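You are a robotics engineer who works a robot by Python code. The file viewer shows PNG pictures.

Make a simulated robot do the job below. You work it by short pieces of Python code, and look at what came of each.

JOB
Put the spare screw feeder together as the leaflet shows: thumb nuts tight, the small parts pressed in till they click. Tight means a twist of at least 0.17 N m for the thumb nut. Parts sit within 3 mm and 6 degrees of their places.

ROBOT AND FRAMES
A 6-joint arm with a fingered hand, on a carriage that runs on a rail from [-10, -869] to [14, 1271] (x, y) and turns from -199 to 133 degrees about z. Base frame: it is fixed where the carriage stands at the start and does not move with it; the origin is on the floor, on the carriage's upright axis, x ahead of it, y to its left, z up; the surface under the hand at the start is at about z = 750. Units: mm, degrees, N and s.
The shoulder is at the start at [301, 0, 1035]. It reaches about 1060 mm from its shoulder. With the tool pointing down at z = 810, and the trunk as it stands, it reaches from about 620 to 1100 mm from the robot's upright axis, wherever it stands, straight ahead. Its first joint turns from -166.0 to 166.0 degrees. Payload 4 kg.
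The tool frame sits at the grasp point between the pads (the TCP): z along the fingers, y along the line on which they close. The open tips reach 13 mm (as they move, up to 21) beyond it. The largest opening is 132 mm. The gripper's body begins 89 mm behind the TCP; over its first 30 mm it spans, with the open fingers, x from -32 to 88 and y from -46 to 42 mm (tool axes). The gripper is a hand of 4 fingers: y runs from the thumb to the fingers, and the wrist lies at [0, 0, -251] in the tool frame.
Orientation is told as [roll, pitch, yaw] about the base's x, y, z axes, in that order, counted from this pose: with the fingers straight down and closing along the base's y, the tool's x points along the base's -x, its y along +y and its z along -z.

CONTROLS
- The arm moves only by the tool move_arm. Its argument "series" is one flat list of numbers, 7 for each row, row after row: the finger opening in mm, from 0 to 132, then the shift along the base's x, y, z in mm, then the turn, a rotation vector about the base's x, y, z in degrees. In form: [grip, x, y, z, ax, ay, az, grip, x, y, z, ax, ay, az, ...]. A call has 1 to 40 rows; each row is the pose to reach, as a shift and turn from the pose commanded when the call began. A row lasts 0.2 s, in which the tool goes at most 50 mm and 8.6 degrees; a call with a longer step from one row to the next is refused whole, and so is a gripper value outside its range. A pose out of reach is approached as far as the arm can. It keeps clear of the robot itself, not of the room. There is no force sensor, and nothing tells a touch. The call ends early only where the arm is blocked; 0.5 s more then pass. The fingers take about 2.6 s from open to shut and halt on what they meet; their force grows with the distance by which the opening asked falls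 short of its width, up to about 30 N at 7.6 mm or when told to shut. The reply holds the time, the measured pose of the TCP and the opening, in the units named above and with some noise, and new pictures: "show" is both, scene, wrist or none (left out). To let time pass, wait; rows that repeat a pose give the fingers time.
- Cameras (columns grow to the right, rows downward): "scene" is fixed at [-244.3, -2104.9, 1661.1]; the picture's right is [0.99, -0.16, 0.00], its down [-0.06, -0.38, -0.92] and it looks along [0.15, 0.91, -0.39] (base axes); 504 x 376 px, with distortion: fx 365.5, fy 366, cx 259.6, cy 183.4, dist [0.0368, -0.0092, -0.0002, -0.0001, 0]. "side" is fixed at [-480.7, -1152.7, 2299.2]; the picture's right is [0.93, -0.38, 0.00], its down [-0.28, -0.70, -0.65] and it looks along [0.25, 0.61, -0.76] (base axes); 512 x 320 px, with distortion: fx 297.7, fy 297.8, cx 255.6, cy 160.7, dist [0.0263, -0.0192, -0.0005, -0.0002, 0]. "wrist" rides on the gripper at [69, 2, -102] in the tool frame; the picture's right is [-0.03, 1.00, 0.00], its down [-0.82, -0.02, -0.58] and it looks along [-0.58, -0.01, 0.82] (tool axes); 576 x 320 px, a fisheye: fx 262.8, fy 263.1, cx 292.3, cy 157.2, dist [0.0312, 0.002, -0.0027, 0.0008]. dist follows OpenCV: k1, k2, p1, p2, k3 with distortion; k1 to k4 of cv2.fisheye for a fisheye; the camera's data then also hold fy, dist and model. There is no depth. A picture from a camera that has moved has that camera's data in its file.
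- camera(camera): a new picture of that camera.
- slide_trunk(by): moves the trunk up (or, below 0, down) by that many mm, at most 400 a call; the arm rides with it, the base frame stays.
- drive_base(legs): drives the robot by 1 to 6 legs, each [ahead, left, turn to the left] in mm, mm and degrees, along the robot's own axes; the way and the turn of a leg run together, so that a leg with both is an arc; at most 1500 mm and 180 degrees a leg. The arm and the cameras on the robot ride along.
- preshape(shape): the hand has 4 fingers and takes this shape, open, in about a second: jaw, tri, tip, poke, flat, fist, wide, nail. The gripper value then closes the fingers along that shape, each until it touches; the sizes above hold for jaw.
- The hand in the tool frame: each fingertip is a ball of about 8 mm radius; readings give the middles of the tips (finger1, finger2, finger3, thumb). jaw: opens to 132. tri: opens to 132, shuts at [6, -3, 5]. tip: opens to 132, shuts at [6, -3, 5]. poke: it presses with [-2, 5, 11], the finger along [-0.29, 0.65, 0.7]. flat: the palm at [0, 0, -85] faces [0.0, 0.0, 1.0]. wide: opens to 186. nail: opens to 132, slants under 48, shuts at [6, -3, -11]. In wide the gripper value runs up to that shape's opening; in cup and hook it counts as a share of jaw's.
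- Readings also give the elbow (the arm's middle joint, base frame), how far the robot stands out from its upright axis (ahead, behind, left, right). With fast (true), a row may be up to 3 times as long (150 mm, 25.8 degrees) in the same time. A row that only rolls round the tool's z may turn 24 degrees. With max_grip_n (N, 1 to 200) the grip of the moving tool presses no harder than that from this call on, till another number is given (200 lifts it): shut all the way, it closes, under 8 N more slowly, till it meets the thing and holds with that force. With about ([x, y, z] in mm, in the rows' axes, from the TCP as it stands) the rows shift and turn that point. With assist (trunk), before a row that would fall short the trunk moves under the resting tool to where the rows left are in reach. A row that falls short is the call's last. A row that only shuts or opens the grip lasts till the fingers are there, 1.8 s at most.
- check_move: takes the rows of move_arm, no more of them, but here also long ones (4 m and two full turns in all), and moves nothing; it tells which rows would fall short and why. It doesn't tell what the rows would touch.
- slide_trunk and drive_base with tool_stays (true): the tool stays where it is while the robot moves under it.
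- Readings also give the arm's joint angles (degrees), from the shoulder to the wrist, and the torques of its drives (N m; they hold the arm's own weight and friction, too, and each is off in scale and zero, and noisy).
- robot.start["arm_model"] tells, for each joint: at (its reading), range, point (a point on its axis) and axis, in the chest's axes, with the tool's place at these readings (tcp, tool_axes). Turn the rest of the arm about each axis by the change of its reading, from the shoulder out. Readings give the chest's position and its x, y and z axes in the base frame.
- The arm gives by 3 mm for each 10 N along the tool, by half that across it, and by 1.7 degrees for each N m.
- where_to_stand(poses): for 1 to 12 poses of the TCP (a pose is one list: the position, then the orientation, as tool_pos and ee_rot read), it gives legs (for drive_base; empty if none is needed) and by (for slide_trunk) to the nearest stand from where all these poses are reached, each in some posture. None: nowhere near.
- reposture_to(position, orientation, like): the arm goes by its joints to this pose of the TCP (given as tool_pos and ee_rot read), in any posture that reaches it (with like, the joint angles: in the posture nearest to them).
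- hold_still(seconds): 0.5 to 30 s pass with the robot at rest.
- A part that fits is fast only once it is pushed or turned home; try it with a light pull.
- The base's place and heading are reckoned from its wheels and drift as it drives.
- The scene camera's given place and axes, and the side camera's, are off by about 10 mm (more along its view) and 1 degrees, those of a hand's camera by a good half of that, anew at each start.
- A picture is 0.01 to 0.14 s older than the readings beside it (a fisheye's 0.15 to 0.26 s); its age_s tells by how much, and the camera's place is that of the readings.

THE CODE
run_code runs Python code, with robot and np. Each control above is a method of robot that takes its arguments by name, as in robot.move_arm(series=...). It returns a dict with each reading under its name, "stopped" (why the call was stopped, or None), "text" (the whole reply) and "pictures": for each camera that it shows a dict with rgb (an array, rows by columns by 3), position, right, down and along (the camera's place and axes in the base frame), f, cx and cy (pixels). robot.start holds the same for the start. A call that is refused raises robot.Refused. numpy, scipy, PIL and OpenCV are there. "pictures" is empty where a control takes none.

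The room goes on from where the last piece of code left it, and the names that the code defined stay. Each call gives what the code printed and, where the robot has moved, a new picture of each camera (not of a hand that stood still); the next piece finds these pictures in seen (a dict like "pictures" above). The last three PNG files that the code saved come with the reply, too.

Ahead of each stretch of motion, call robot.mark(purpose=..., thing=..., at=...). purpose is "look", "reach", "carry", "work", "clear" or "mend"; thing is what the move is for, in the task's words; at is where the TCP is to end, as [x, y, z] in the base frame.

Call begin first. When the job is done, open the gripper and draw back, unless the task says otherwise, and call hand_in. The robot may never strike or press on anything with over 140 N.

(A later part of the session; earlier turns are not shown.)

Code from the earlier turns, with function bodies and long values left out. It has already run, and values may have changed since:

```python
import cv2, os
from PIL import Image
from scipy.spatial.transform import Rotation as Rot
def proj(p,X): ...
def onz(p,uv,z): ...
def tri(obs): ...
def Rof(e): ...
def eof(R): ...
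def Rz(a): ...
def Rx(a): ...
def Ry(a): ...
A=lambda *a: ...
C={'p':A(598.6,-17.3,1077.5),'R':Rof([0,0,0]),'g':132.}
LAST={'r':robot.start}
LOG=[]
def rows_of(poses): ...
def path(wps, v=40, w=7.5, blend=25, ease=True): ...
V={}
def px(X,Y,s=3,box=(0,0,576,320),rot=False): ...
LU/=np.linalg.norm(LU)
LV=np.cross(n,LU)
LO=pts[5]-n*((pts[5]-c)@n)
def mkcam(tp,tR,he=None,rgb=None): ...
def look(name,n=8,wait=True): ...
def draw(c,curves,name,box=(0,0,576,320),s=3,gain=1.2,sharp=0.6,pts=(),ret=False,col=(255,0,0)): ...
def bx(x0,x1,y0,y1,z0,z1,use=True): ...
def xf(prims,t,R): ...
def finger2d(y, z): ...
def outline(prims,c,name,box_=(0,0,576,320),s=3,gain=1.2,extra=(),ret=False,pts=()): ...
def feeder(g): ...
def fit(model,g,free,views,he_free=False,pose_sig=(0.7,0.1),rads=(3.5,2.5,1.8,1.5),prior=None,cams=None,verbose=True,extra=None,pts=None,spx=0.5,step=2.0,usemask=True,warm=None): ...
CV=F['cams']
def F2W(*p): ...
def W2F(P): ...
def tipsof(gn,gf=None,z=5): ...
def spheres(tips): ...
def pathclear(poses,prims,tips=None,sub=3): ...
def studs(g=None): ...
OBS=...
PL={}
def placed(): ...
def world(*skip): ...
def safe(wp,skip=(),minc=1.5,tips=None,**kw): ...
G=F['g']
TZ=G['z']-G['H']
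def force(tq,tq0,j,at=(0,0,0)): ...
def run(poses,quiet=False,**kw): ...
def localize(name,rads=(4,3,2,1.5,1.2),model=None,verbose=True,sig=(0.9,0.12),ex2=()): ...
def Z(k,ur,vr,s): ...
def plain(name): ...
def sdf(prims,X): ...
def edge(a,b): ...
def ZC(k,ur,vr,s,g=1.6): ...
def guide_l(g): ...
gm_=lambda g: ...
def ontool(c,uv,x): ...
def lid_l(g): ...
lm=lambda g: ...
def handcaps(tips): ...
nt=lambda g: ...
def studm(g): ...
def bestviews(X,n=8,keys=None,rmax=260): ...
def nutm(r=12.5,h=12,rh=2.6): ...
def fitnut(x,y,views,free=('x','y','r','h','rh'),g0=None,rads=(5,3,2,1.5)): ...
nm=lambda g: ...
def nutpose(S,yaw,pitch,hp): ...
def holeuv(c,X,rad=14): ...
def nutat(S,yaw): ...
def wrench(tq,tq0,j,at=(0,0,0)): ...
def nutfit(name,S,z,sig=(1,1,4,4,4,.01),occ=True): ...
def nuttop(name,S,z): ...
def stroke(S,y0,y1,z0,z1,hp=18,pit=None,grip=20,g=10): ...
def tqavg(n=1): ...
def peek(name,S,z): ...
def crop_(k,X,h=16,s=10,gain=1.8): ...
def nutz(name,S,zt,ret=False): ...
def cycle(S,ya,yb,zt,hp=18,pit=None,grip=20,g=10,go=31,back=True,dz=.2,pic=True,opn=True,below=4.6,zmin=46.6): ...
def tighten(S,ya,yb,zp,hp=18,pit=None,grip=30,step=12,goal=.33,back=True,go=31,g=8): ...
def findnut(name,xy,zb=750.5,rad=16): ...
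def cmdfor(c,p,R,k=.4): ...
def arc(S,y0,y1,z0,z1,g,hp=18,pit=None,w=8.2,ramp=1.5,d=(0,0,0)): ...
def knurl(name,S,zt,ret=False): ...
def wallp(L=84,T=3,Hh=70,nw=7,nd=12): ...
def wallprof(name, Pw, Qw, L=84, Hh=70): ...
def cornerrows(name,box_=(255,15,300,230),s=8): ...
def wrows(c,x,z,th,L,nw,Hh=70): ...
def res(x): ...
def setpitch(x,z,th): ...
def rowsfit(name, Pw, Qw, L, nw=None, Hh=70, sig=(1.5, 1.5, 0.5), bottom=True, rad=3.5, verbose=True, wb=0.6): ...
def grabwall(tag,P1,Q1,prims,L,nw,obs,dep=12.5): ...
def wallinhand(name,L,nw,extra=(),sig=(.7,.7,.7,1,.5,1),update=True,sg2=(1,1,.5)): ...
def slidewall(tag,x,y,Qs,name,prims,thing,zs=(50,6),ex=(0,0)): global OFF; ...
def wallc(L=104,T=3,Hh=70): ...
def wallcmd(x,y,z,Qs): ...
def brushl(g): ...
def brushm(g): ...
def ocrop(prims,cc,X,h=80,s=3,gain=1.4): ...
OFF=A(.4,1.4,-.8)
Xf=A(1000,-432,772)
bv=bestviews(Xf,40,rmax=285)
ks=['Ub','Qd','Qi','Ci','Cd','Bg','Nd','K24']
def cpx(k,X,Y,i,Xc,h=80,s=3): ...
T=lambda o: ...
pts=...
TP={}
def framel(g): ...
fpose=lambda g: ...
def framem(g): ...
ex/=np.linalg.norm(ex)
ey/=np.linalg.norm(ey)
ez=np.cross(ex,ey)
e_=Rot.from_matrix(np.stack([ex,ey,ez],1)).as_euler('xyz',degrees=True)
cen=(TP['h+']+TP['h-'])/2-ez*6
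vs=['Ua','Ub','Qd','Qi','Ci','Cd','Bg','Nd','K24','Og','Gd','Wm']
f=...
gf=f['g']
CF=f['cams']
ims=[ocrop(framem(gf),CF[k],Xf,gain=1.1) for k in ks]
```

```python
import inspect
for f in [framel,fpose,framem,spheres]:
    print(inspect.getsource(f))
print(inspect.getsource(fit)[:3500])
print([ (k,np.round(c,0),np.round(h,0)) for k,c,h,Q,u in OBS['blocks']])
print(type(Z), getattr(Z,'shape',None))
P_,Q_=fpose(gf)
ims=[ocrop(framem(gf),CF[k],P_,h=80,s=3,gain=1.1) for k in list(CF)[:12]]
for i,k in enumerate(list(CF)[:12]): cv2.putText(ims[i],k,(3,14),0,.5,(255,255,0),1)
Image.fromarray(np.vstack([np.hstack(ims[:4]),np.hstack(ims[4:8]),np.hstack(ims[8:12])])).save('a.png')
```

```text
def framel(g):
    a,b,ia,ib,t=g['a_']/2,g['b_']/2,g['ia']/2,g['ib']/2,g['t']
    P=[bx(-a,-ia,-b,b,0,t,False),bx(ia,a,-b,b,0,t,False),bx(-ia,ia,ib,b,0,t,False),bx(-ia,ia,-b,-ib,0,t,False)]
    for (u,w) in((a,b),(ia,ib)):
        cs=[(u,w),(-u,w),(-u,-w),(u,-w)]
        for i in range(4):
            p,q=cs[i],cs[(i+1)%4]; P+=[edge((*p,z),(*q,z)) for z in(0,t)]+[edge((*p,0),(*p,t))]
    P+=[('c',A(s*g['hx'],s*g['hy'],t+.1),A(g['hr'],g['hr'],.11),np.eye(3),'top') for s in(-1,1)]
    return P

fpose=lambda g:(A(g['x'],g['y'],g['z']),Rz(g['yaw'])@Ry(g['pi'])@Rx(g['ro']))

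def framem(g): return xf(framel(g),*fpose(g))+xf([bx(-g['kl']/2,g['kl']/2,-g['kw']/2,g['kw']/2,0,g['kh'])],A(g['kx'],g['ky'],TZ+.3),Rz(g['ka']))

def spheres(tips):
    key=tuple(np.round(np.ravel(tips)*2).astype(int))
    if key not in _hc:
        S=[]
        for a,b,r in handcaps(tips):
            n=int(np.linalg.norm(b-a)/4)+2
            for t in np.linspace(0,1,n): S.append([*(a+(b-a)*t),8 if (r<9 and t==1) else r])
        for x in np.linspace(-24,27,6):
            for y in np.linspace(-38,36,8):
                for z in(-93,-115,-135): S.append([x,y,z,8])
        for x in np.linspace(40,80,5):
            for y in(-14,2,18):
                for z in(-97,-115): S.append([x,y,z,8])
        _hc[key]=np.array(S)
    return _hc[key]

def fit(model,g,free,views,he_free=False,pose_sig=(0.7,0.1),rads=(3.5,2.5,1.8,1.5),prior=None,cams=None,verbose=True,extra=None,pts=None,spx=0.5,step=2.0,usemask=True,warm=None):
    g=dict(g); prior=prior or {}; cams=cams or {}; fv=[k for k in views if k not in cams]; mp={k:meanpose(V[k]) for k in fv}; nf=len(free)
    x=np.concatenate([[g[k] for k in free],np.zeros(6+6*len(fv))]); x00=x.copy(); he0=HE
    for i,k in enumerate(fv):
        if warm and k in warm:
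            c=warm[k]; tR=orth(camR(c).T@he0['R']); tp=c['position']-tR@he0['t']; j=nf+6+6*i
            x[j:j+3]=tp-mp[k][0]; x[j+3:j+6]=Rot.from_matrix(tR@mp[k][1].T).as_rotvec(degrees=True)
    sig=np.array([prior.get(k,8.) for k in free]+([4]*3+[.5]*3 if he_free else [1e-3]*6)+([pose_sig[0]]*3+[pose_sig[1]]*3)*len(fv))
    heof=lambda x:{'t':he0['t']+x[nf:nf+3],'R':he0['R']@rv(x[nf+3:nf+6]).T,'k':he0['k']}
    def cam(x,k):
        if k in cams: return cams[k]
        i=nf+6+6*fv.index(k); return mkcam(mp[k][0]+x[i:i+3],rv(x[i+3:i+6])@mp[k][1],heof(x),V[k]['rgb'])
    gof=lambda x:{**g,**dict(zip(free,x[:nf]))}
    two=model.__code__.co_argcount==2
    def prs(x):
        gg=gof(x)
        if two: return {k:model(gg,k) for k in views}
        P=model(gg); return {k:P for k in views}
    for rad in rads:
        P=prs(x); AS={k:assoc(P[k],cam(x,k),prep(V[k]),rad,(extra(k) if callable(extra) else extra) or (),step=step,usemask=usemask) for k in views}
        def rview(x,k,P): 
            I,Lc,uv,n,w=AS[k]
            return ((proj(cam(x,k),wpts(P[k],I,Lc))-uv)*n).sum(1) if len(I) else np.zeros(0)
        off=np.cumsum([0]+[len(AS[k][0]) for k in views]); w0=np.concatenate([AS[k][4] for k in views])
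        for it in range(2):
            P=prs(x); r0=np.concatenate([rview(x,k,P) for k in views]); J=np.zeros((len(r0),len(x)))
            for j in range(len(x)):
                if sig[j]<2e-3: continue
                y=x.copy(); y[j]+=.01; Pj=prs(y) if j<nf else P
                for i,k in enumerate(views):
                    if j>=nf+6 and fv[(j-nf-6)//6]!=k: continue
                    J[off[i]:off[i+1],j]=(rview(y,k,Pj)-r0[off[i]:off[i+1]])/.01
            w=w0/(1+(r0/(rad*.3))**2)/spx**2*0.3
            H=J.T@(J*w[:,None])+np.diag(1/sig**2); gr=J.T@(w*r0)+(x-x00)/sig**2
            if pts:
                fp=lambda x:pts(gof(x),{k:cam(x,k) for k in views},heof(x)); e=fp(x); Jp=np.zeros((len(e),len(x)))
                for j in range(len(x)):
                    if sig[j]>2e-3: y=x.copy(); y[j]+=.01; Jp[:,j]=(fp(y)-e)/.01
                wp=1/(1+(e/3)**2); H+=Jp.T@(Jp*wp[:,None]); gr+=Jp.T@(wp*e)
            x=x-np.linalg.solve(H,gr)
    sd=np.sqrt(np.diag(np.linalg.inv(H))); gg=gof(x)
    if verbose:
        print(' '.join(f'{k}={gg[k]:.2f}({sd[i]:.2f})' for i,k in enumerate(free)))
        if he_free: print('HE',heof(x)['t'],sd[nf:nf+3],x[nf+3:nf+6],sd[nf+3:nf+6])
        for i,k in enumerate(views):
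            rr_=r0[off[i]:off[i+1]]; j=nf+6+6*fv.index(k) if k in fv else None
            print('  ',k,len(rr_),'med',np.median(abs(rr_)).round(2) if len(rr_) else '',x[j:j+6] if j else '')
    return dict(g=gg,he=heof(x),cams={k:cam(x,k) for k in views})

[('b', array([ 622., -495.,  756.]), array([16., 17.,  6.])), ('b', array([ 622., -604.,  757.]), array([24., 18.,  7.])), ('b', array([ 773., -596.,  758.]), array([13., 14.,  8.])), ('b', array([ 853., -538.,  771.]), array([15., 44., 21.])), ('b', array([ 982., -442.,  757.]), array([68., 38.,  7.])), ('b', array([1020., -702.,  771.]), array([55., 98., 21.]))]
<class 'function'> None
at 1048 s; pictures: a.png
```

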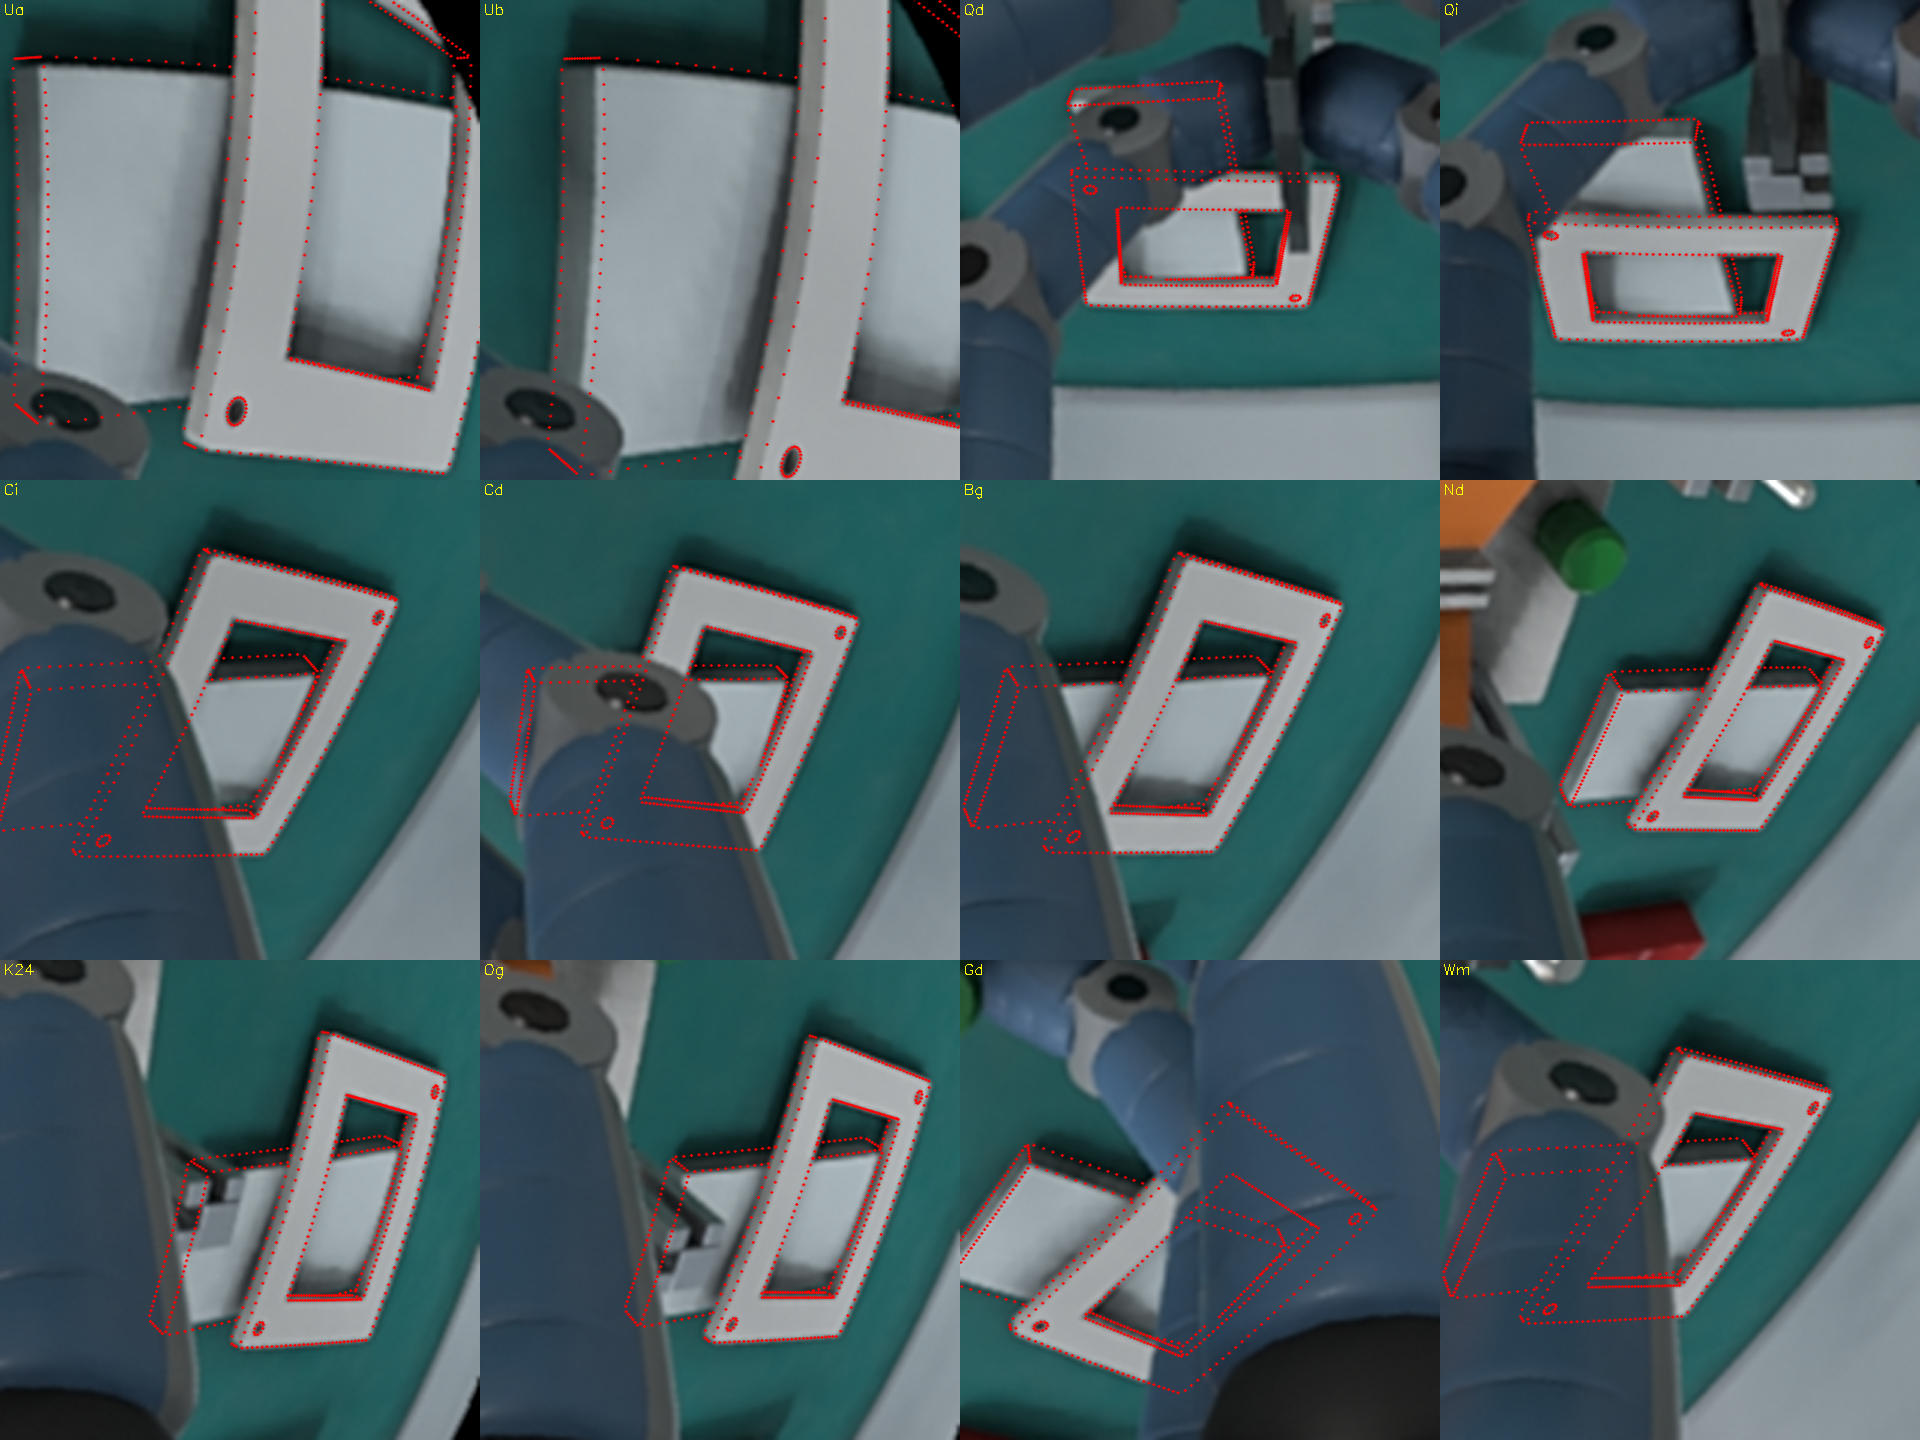

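```python
print(G); print({k:[(np.round(W2F(c),1),np.round(h,1)) for kk,c,h,Q,u in PL[k] if kk!='e'] for k in ['wallL','wallR','wallB','wallF','brush']})
print([k for k in V])
```

```text
{'x': np.float64(644.3464158695284), 'y': np.float64(-296.17559351963814), 'z': np.float64(810.0864544138506), 'yaw': np.float64(-0.8243621570043447), 'L': np.float64(196.00763579865006), 'W': np.float64(63.952882762161074), 'H': np.float64(59.9904567465503), 'sx': np.float64(16.92219538613351), 'sy': np.float64(25.794593975449413), 'so': np.float64(10.300282583234754), 'sh': np.float64(5.417531310086202), 'si': 7.3, 'rx': np.float64(9.261544857816567), 'rox': np.float64(7.377294518316388), 'roy': np.float64(10.117943519146214), 'ox': np.float64(46.08281263324487), 'oy': np.float64(28.049354278003925), 'orad': np.float64(6.889221501115926), 'oh': np.float64(30.147710989808896), 'st': 51.0, 'sr': 2.0, 'px0': np.float64(65.64473521413663), 'px1': np.float64(170.76536564360325), 'py': np.float64(62.55260476575324), 'pw': np.float64(14.81924269535228), 'pd': 15.0, 'ph': 70.118, 'ps': 9.0, 'pg': 4.0, 'psd': 5.0, 'pl': np.float64(5.172702206040232), 'pc': np.float64(9.836754467246772), 'sw': np.float64(3.010647059950849), 'ew': 20.0, 'eh': 3.0, 'y1x': np.float64(746.0184768222385), 'y1y': np.float64(-141.0247125555675), 'y1a': np.float64(9.568925933764213), 'y2x': np.float64(895.1130105658842), 'y2y': -277.4, 'y2a': -5.5, 'yw': np.float64(7.20462120614954), 'yh': np.float64(25.087149843988037), 'r1': np.float64(43.292787936839154), 'r2': np.float64(123.57180204123473), 'gx': 184.2, 'w1': np.float64(102.35522530351176), 'w2': np.float64(134.5176720754609), 'wy': np.float64(26.99437255899388), 'pr': np.float64(2.4281815325108713), 'gr': np.float64(2.0418217405757524), 'gh': np.float64(11.916396481735893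)}
{'wallL': [(array([118.2,  55. ,  29. ]), array([41.9,  1.5, 29. ])), (array([95.4, 55. , 64. ]), array([19.1,  1.5,  6. ])), (array([141.,  55.,  64.]), array([19.1,  1.5,  6. ]))], 'wallR': [(array([118.2, -55. ,  29. ]), array([41.9,  1.5, 29. ])), (array([141., -55.,  64.]), array([19.1,  1.5,  6. ])), (array([ 95.4, -55. ,  64. ]), array([19.1,  1.5,  6. ]))], 'wallB': [(array([163.3,   0. ,  35. ]), array([51.9,  1.8, 35. ]))], 'wallF': [(array([73.1, -0. , 35. ]), array([51.9,  1.8, 35. ]))], 'brush': [(array([118.5,   0.4,  58.3]), array([11.6,  5.7,  9.2])), (array([119.1,   0.3,  40.3]), array([6.7, 3. , 8.8])), (array([118.5, -35. ,  61.9]), array([23.8,  3. ,  3. ])), (array([118.6, -49.8,  62. ]), array([1.3, 5.5, 5.5])), (array([118.1,  35.9,  61.2]), array([23.8,  3. ,  3. ])), (array([118.1,  50.8,  61.1]), array([1.3, 5.5, 5.5]))]}
['w0', 'L1', 'L2', 'L3', 'L4', 'L5', 'L5b', 'A1', 'A2', 'A3', 'F_tip132', 'Y1a', 'Y1b', 'Y1c', 'Y1d', 'Y1e', 'Y1f', 'Y1g', 'Y1h', 'Y1i', 'Y1j', 'Y1k', 'Y1l', 'Y1m', 'Y1n', 'Y1o', 'Y1p', 'Y1q', 'Y1r', 'Y1s', 'Y1t', 'Y1u', 'Y1v', 'Y1w', 'Y1x', 'Y1y', 'Y1z', 'Z1', 'Z2', 'Z3', 'Z4', 'Z5', 'Z6', 'Z7', 'Z8', 'Z9', 'Y2a', 'Y2b', 'Y2c', 'Y2d', 'Y2e', 'Y2f', 'Y2g0', 'Y2g1', 'Y2g2', 'Y2h', 'Z10', 'Z11', 'Z12', 'Z130', 'Z131', 'Z132', 'Z14', 'Z15', 'Z16', 'Ra', 'Rb', 'Rc', 'Rd', 'Re', 'Rf', 'Rg', 'Rh', 'Ri', 'Rj', 'Rk', 'Rl', 'Rm', 'Ya', 'Yb', 'Yc', 'Yd', 'Ye', 'Yf', 'Yg', 'Yh', 'Yi', 'Yj', 'Yk', 'Yl', 'Ym', 'Yn', 'Yo', 'Yp', 'Yq', 'Yr', 'Ys', 'Yt', 'Yu', 'Rn', 'Ro', 'Rp', 'Rq', 'Rr', 'Rs', 'Rt', 'Ru', 'Rv', 'Ga', 'Gb', 'Gc', 'Gd', 'Ge', 'Gf', 'Gg', 'Gh', 'Wa', 'Wb', 'Wc', 'Wd', 'We', 'Wf', 'Wg', 'Wh', 'Wi', 'Wj', 'Wk', 'Wl', 'Wm', 'Wn', 'Xa', 'Xb', 'Xc', 'Xd', 'Xe', 'Xf', 'Xg', 'Sa', 'Sb', 'Sc', 'Sd', 'Se', 'Sf', 'Sg', 'Sh', 'Si', 'Ua',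 'Ub', 'Uc', 'Ud', 'Ue', 'Uf', 'Ug', 'Uh', 'Na', 'Nb', 'Nc', 'Nd', 'Ne', 'Nf', 'Ng', 'Nh', 'Ni', 'Nj', 'Nk', 'Nl', 'Nm', 'K1a', 'K1b', 'K1c', 'K2a', 'K2b', 'K2c', 'K3a', 'K3b', 'K3c', 'K4a', 'K4b', 'K4c', 'K5', 'K6', 'K7', 'K8', 'K9', 'K10', 'K11', 'K12', 'K13', 'K14', 'K15', 'K16', 'Np', 'Nq', 'Oa', 'Ob', 'Oc', 'Od', 'Oe', 'Of', 'Og', 'K18', 'K20', 'K22', 'K24', 'K27', 'K30', 'K33', 'Oh', 'Oi', 'Oj', 'Pa', 'Pb', 'Pc', 'Pd', 'Pe', 'Pf', 'Pg', 'Ph', 'Pi', 'Qa', 'Qb', 'Qc', 'Qd', 'Qe', 'Qg', 'Qh', 'Qi', 'Ca', 'Cb', 'Cc', 'Cd', 'Ce', 'Cf', 'Cg', 'Ch', 'Ci', 'Da', 'Db', 'Dc', 'Dd', 'De', 'Dg', 'Dh', 'Di', 'Ba', 'Bb', 'Bc', 'Bd', 'Be', 'Bf', 'Bg']
at 1048 s; pictures: none, as the robot has not moved
```

```python
print(LO,LU,LV)
im=Z('L5b',(-20,320),(-20,240),5); print(im.shape); Image.fromarray(im).save('a.png')
im=Z('L3',(-20,320),(-20,240),5); Image.fromarray(im).save('b.png')
```

```text
[951.35 217.42 744.75] [-0.06 -1.    0.02] [ 0.54 -0.02  0.84]
(1300, 1700, 3)
at 1048 s; pictures: a.png, b.png
```

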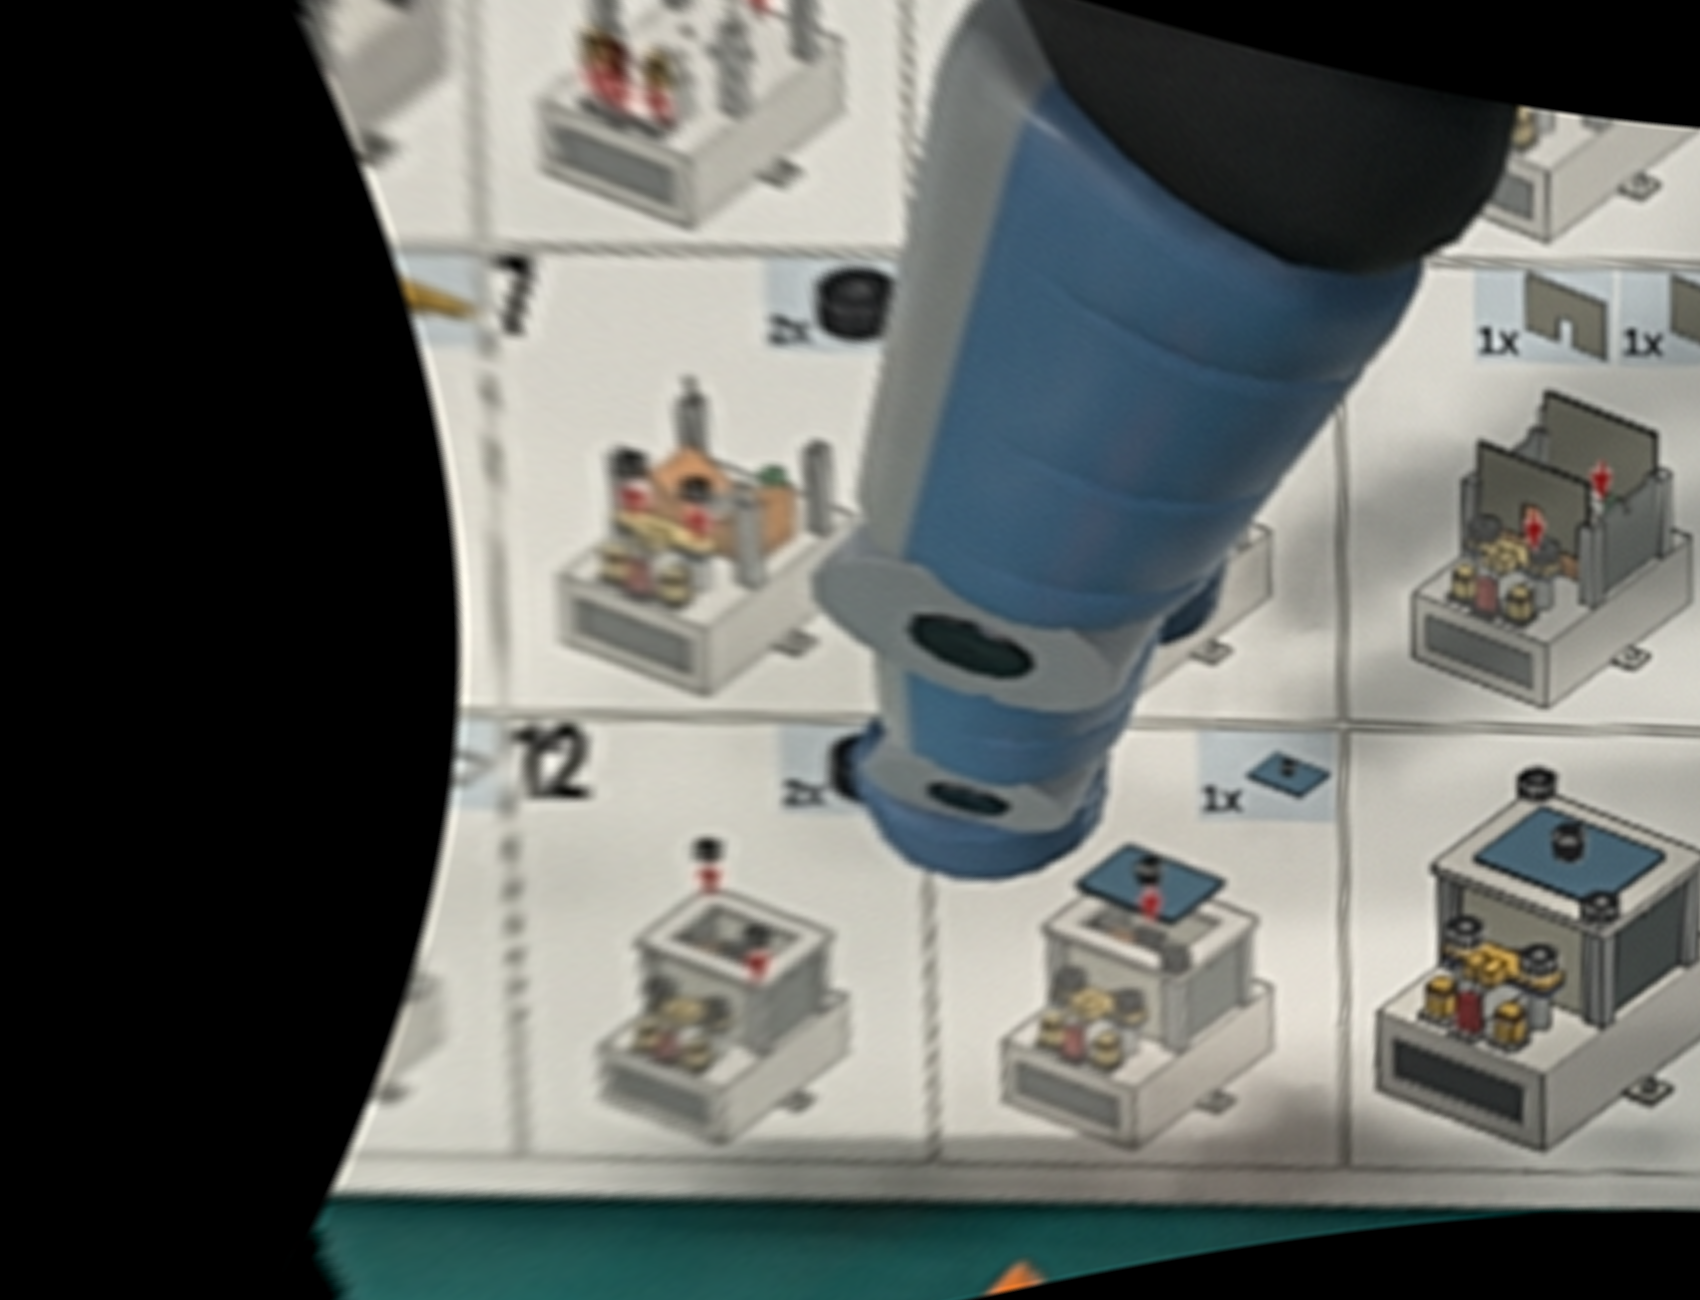

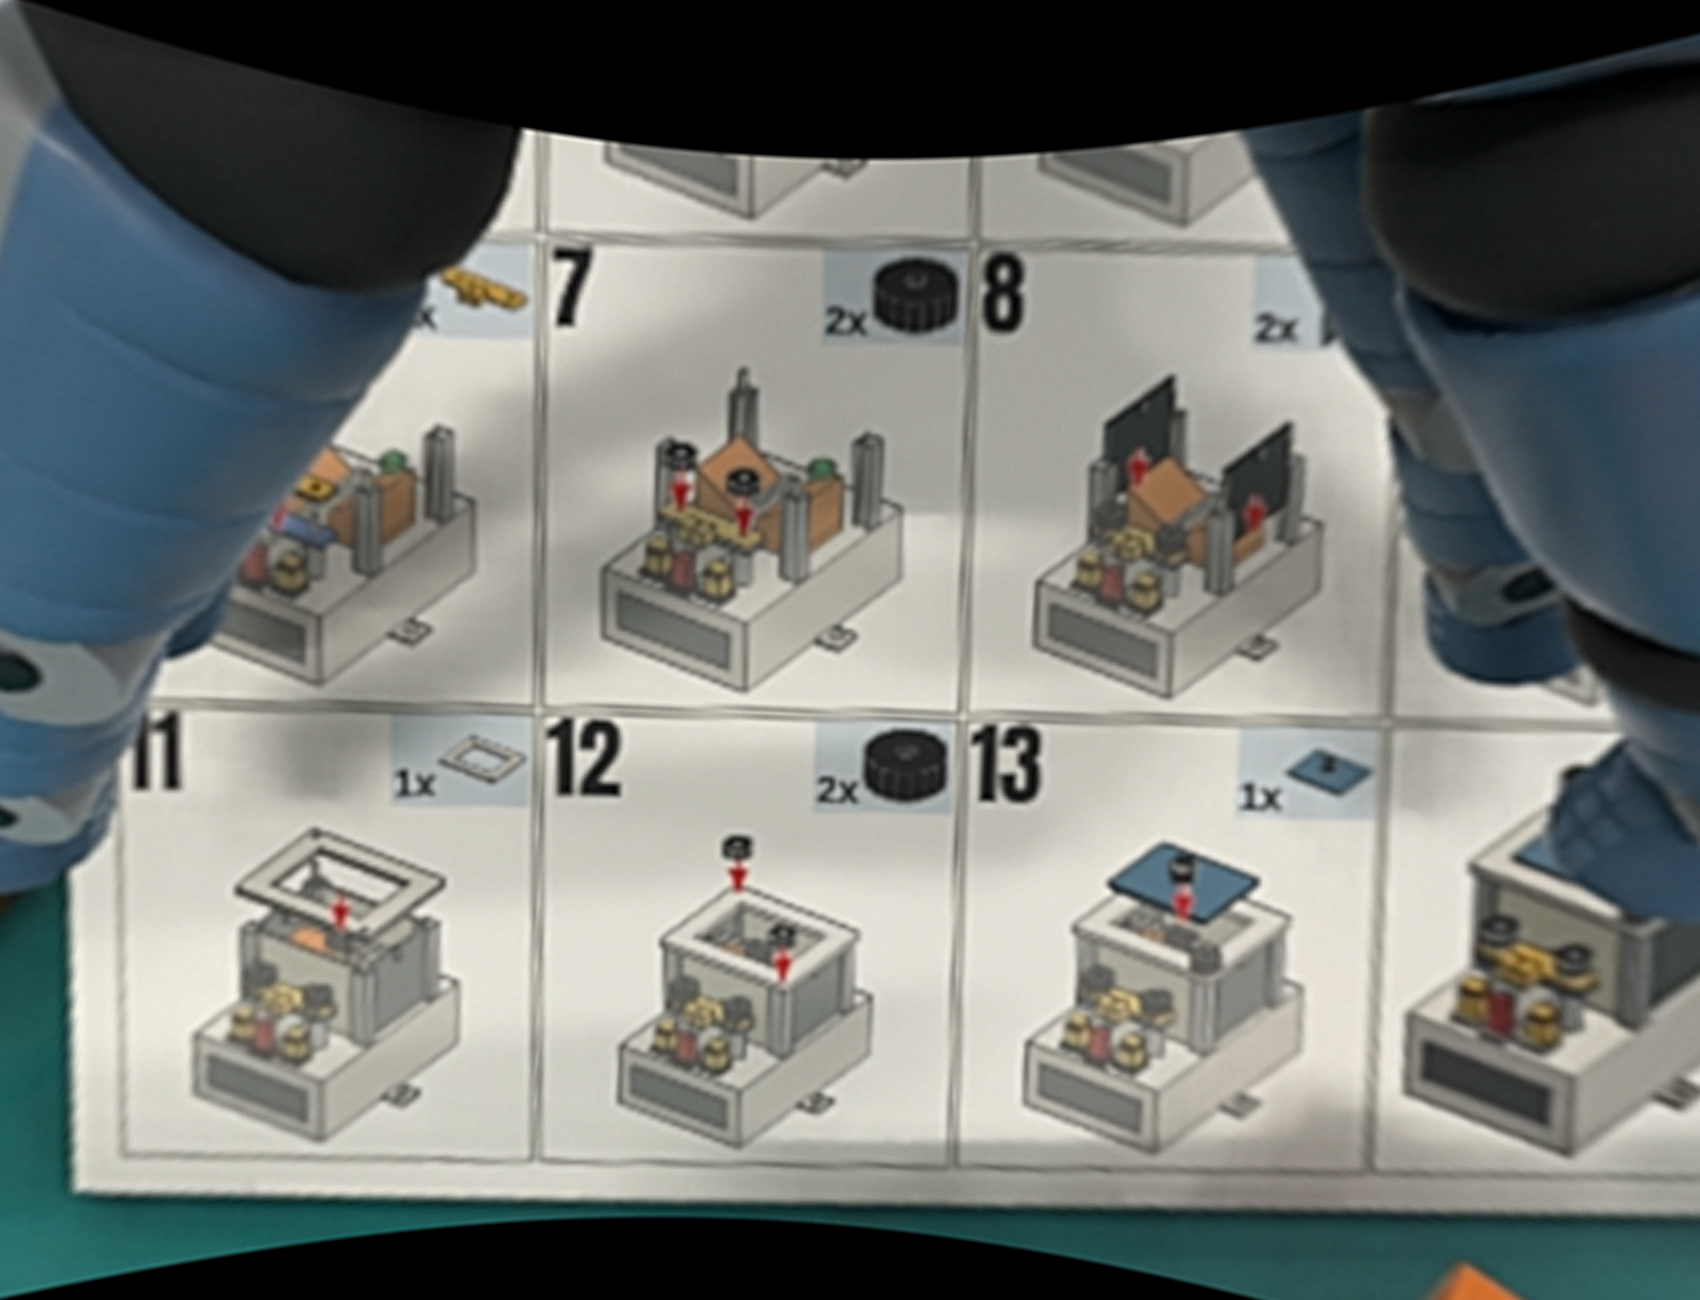

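```python
for g_ in (10,60,100,110,120,132): print(g_,np.round(finger2d(g_/2+8,5),1).tolist())
print(gf)
P_,Q_=fpose(gf); blk=framem(gf)[-1]; print(blk)
env=[blk]+OBS['table']
def fgrasp(c,h,pit=0,rol=0,g=gf):
    P_,Q_=fpose(g); R=Q_@Rof([0,0,-90]); R=R@Ry(pit)@Rx(rol)
    return P_+Q_@A(0,c,h)-R@A(0,0,5),R
for c in (8,4,0,-4,-10,-20,-30,-38,-42):
    out=[]
    for h in (2,3,4,5):
        p,R=fgrasp(c,h); d=[]
        for t in range(4):
            d.append(min(float(sdf(env,(p+R@A(tipsof(g_)[t]))[None]).min())-8 for g_ in (110,116,122,128)))
        out.append(np.round(d,1).tolist())
    cc=mkcam(p,R); print(c,out,[proj(cc,P_+Q_@A(s*47.65,s*57.8,5.7)).round(0) for s in(1,-1)])
print(eof(R),p)
```

```text
10 [[28.0, -90.0], [40.8, -40.6], [28.5, -4.4], [13.0, 5.0]]
60 [[28.0, -90.0], [53.8, -46.0], [50.8, -7.8], [38.0, 5.0]]
100 [[28.0, -90.0], [58.2, -48.9], [65.8, -11.3], [58.0, 5.0]]
110 [[28.0, -90.0], [58.2, -48.9], [68.9, -12.1], [63.0, 5.0]]
120 [[28.0, -90.0], [57.4, -48.3], [71.6, -12.7], [68.0, 5.0]]
132 [[28.0, -90.0], [54.0, -46.1], [73.4, -13.1], [74.0, 5.0]]
{'x': np.float64(1017.2566448457981), 'y': np.float64(-427.8383381919435), 'z': np.float64(761.3024179145744), 'yaw': np.float64(-12.460713028709435), 'pi': np.float64(3.1902603288654614), 'ro': np.float64(-7.509445976003436), 'a_': np.float64(113.44580936137251), 'b_': np.float64(133.47721138734616), 'ia': np.float64(68.62847391876697), 'ib': np.float64(89.89092810345663), 't': np.float64(5.673021328534637), 'hx': 47.65, 'hy': 57.8, 'hr': 3, 'kx': 982, 'ky': -440, 'ka': 0, 'kl': 130, 'kw': 74, 'kh': 13}
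('b', array([ 982. , -440. ,  756.9]), array([65. , 37. ,  6.5]), array([[1., 0., 0.],
       [0., 1., 0.],
       [0., 0., 1.]]), True)
8 [[-2.1, 2.6, -3.3, 5.4], [-1.1, 3.6, -2.3, 6.3], [-0.1, 4.6, -1.3, 6.5], [0.9, 5.6, -0.3, 6.8]] [array([387.,  29.]), array([209., 225.])]
4 [[-1.5, 3.2, -2.8, 2.3], [-0.6, 4.1, -1.8, 2.5], [0.4, 5.1, -0.8, 2.8], [1.4, 6.1, 0.2, 3.2]] [array([388.,  19.]), array([208., 221.])]
0 [[-1.0, 3.7, -2.3, -1.5], [-0.0, 4.7, -1.3, -1.2], [1.0, 5.7, -0.3, -0.7], [1.9, 6.6, 0.7, -0.1]] [array([389.,  10.]), array([206., 217.])]
-4 [[-0.5, 4.2, -1.7, -5.0], [0.5, 5.2, -0.7, -4.3], [1.5, 6.2, 0.2, -3.5], [2.5, 7.2, 1.2, -2.6]] [array([389.,  -0.]), array([205., 213.])]
-10 [[0.3, 5.0, -1.0, -5.7], [1.3, 6.0, 0.0, -4.7], [2.3, 7.0, 1.0, -3.7], [3.3, 8.0, 2.0, -2.7]] [array([390., -15.]), array([202., 206.])]
-20 [[1.6, 6.3, 0.4, -4.3], [2.6, 7.3, 1.3, -3.4], [3.6, 8.3, 2.3, -2.4], [4.6, 9.3, 3.3, -1.4]] [array([391., -39.]), array([198., 194.])]
-30 [[2.9, 7.6, 1.7, -3.0], [3.9, 8.6, 2.6, -2.1], [4.9, 9.6, 3.6, -1.1], [5.9, 10.6, 4.6, -0.1]] [array([392., -64.]), array([194., 181.])]
-38 [[3.9, 8.6, 2.7, -2.0], [4.9, 9.6, 3.7, -1.0], [5.9, 10.6, 4.7, -0.0], [6.9, 11.6, 5.7, 1.0]] [array([392., -83.]), array([190., 170.])]
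-42 [[4.5, 9.2, 3.2, -1.5], [5.4, 10.1, 4.2, -0.5], [6.4, 11.1, 5.2, 0.5], [7.4, 12.1, 6.2, 1.5]] [array([392., -92.]), array([189., 164.])]
[  -3.22   -7.5  -102.04] [1009.39 -467.41  776.68]
at 1048 s; pictures: none, as the robot has not moved
```

```python
OBS['frame']=[p for p in xf(framel(gf),*fpose(gf)) if p[0]=='b']
Rf=Rof([0,0,G['yaw']-90])
robot.mark(purpose='clear',thing='brush',at=list(F2W(118.2,-40,100)))
wp=[(C['p']+A(0,0,22),None,12),(F2W(118.2,-10,98)-OFF,Rf,45),(F2W(118.2,-40,98)-OFF,Rf,110)]
r=safe(wp,skip=('brush',),v=16,blend=6)
v=look('Ta'); c=localize('Ta')
outline(feeder(G)+studs()+placed(),c,'a.png',s=3); draw(c,[],'b.png',s=3)
```

```text
clear (np.float64(1.8), 'row', 10, 'of', 13, 'prim', array([ 714., -355.,  889.]), 'hand', array([-18., -54.,   5.]))
t 1051.1 pos [762.8, -337.5, 908.9] rot [0.1, 0.1, -91.0] grip 74.4 stop None | cmd [ 761.6 -339.3  908.9] [  0.    0.  -90.8]
Ta tool-cmd [4.09 1.4  2.47] [-0.06 -0.3   0.22] tool-mean [-0.38 -0.15  0.37] [ 0.01 -0.01 -0.02]
at 1052 s; pictures: scene, wrist, side, a.png, b.png
```

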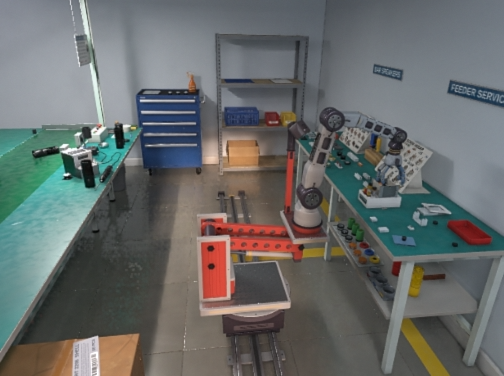

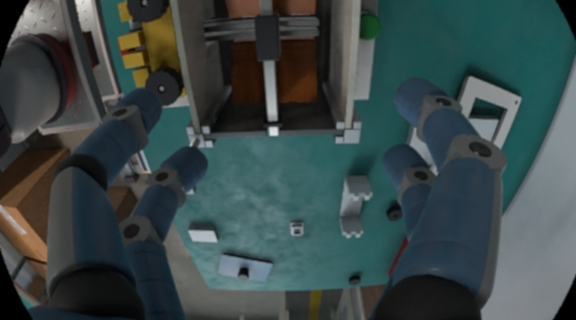

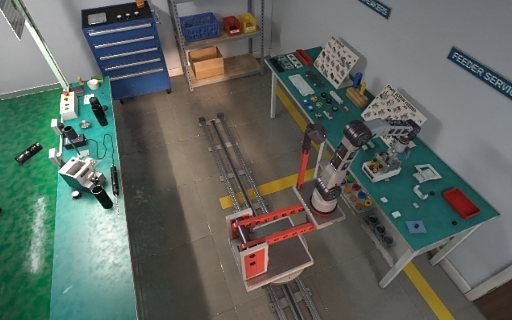

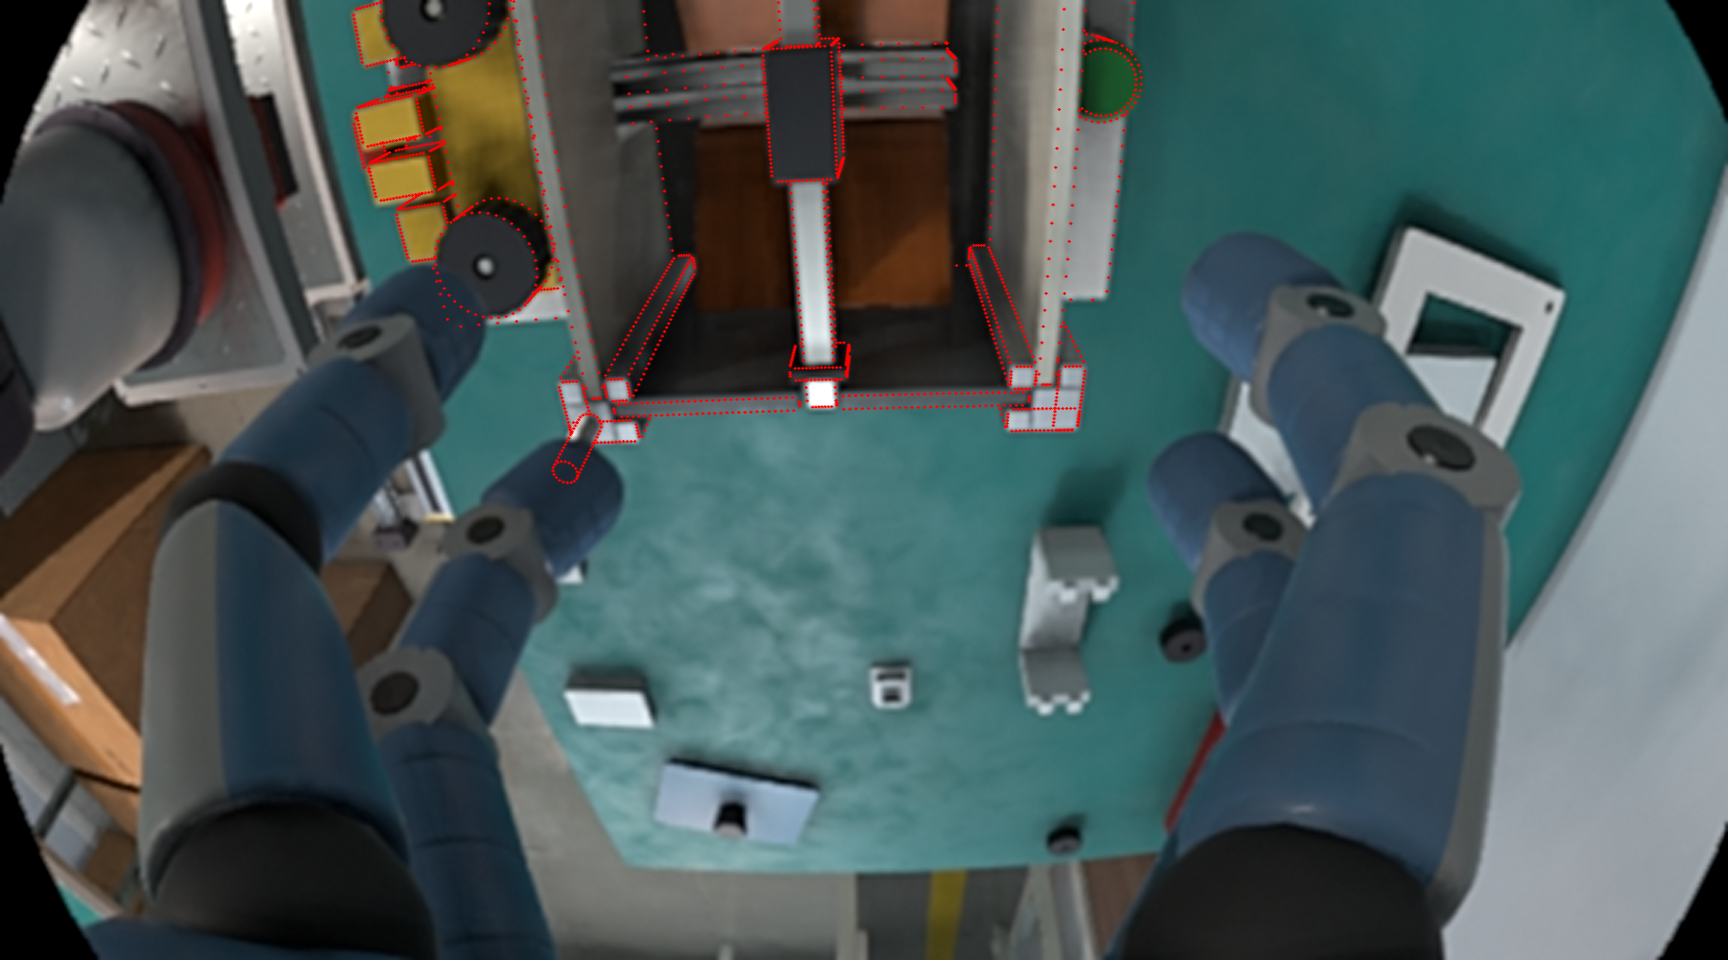

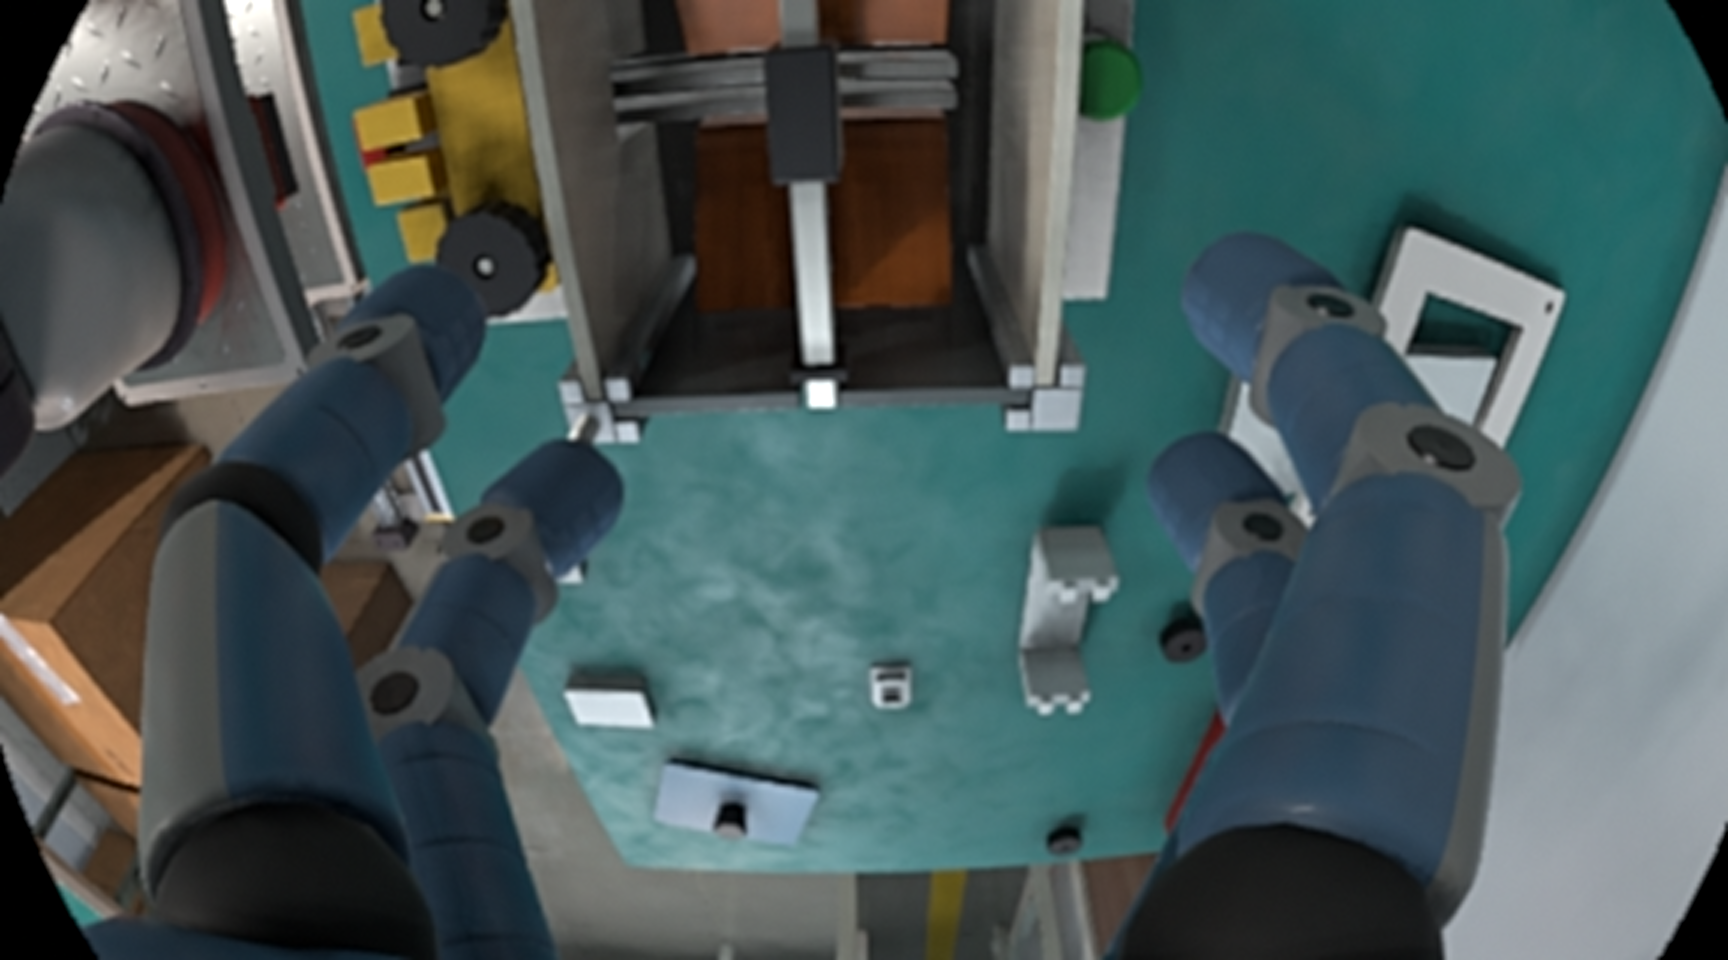

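```python
v=V['Ta']; print(v['tips'],v['gw'],v['tq']); r=LAST['r']; print(r['text'][:900])
c=CV['Ta']
tp=v['tips']; 
for k_,t in (tp.items() if isinstance(tp,dict) else enumerate(tp)): print(k_,W2F(c['tp']+c['tR']@A(t)) if np.linalg.norm(t)<200 else W2F(A(t)))
print(force(v['tq'],LOG[-1][2]['joint torques'],v['j']))
```

```text
[[18.9, 62.9, 4.2], [-17.6, 62.6, 5.9], [-17.7, -46.4, 8.3], [18.0, -62.4, 5.1]] 101.8 [0.43, -11.57, 0.16, -0.64, -0.15, 3.8, 0.18]
t: 1051.8
tool_pos: [766.4, -337.4, 911.6]
ee_rot: [0.3, -0.1, -90.5]
grip_width: 101.8
shape: tip
fingertips: [[18.9, 62.9, 4.2], [-17.6, 62.6, 5.9], [-17.7, -46.4, 8.3], [18.0, -62.4, 5.1]]
joint angles: [0.9, 6.1, 0.0, 103.8, -0.1, 69.8, -0.2]
joint torques: [0.43, -11.57, 0.16, -0.64, -0.15, 3.8, 0.18]
elbow: [398.4, -332.0, 1253.2]
trunk travel left (down, up): [-150.0, 478.0]
robot x, y, heading: [-1.1, -330.9, 0.0]
stands out: [847.0, 300.0, 1833.0, 770.0]
chest position: [311.9, -329.7, 835.4]
chest axes: [[1.0, 0.002, -0.0002], [-0.002, 1.0, 0.0], [0.0002, 0.0, 1.0]]
0 [184.74 -20.8   97.38]
1 [184.59 -57.31  95.71]
2 [ 75.61 -57.83  92.74]
3 [ 59.45 -22.19  95.82]
[12.39  0.37  1.82]
at 1052 s; pictures: none, as the robot has not moved
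```

```python
pG,RG=fgrasp(-40,2)
robot.mark(purpose='reach',thing='top frame',at=list(pG))
p1=fgrasp(22,62)[0]
print(p1,eof(RG))
wp=[(C['p']+A(3,0,24),None,110),(A(900,-375,915),Rof([0,-3,-97]),128),(p1,RG,128)]
ps=path(wp,v=36,blend=14); print([np.round(p,0).tolist() for p,R,g in ps]); print(pathclear(ps[2:],world()))
print(robot.check_move(series=rows_of(ps+path([(pG,RG,128)])[-1:]))['text'])
r=run(ps); v,c=plain('Tb')
outline(framem(gf),c,'a.png',s=3)
```

```text
[1027.31 -398.75  824.75] [  -3.22   -7.5  -102.04]
[[763.0, -339.0, 918.0], [776.0, -342.0, 931.0], [810.0, -351.0, 927.0], [845.0, -360.0, 922.0], [879.0, -370.0, 918.0], [911.0, -377.0, 907.0], [940.0, -383.0, 886.0], [969.0, -388.0, 866.0], [998.0, -393.0, 845.0], [1020.0, -397.0, 830.0], [1027.0, -399.0, 825.0]]
(np.float64(5.1), 'row', 0, 'of', 9, 'prim', array([ 714., -355.,  889.]), 'hand', array([-18., -64.,   5.]))
every row is in reach
fingertips at the last pose, as now bent (base frame): [[1075.0, -461.0, 762.0], [1067.0, -496.0, 766.0], [960.0, -472.0, 770.0], [952.0, -433.0, 769.0]]
t 1054.7 pos [1027.1, -397.0, 823.6] rot [-3.1, -7.2, -102.0] grip 128.2 stop None | cmd [1027.3 -398.8  824.8] [  -3.2   -7.5 -102. ]
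at 1055 s; pictures: scene, wrist, side, a.png
```

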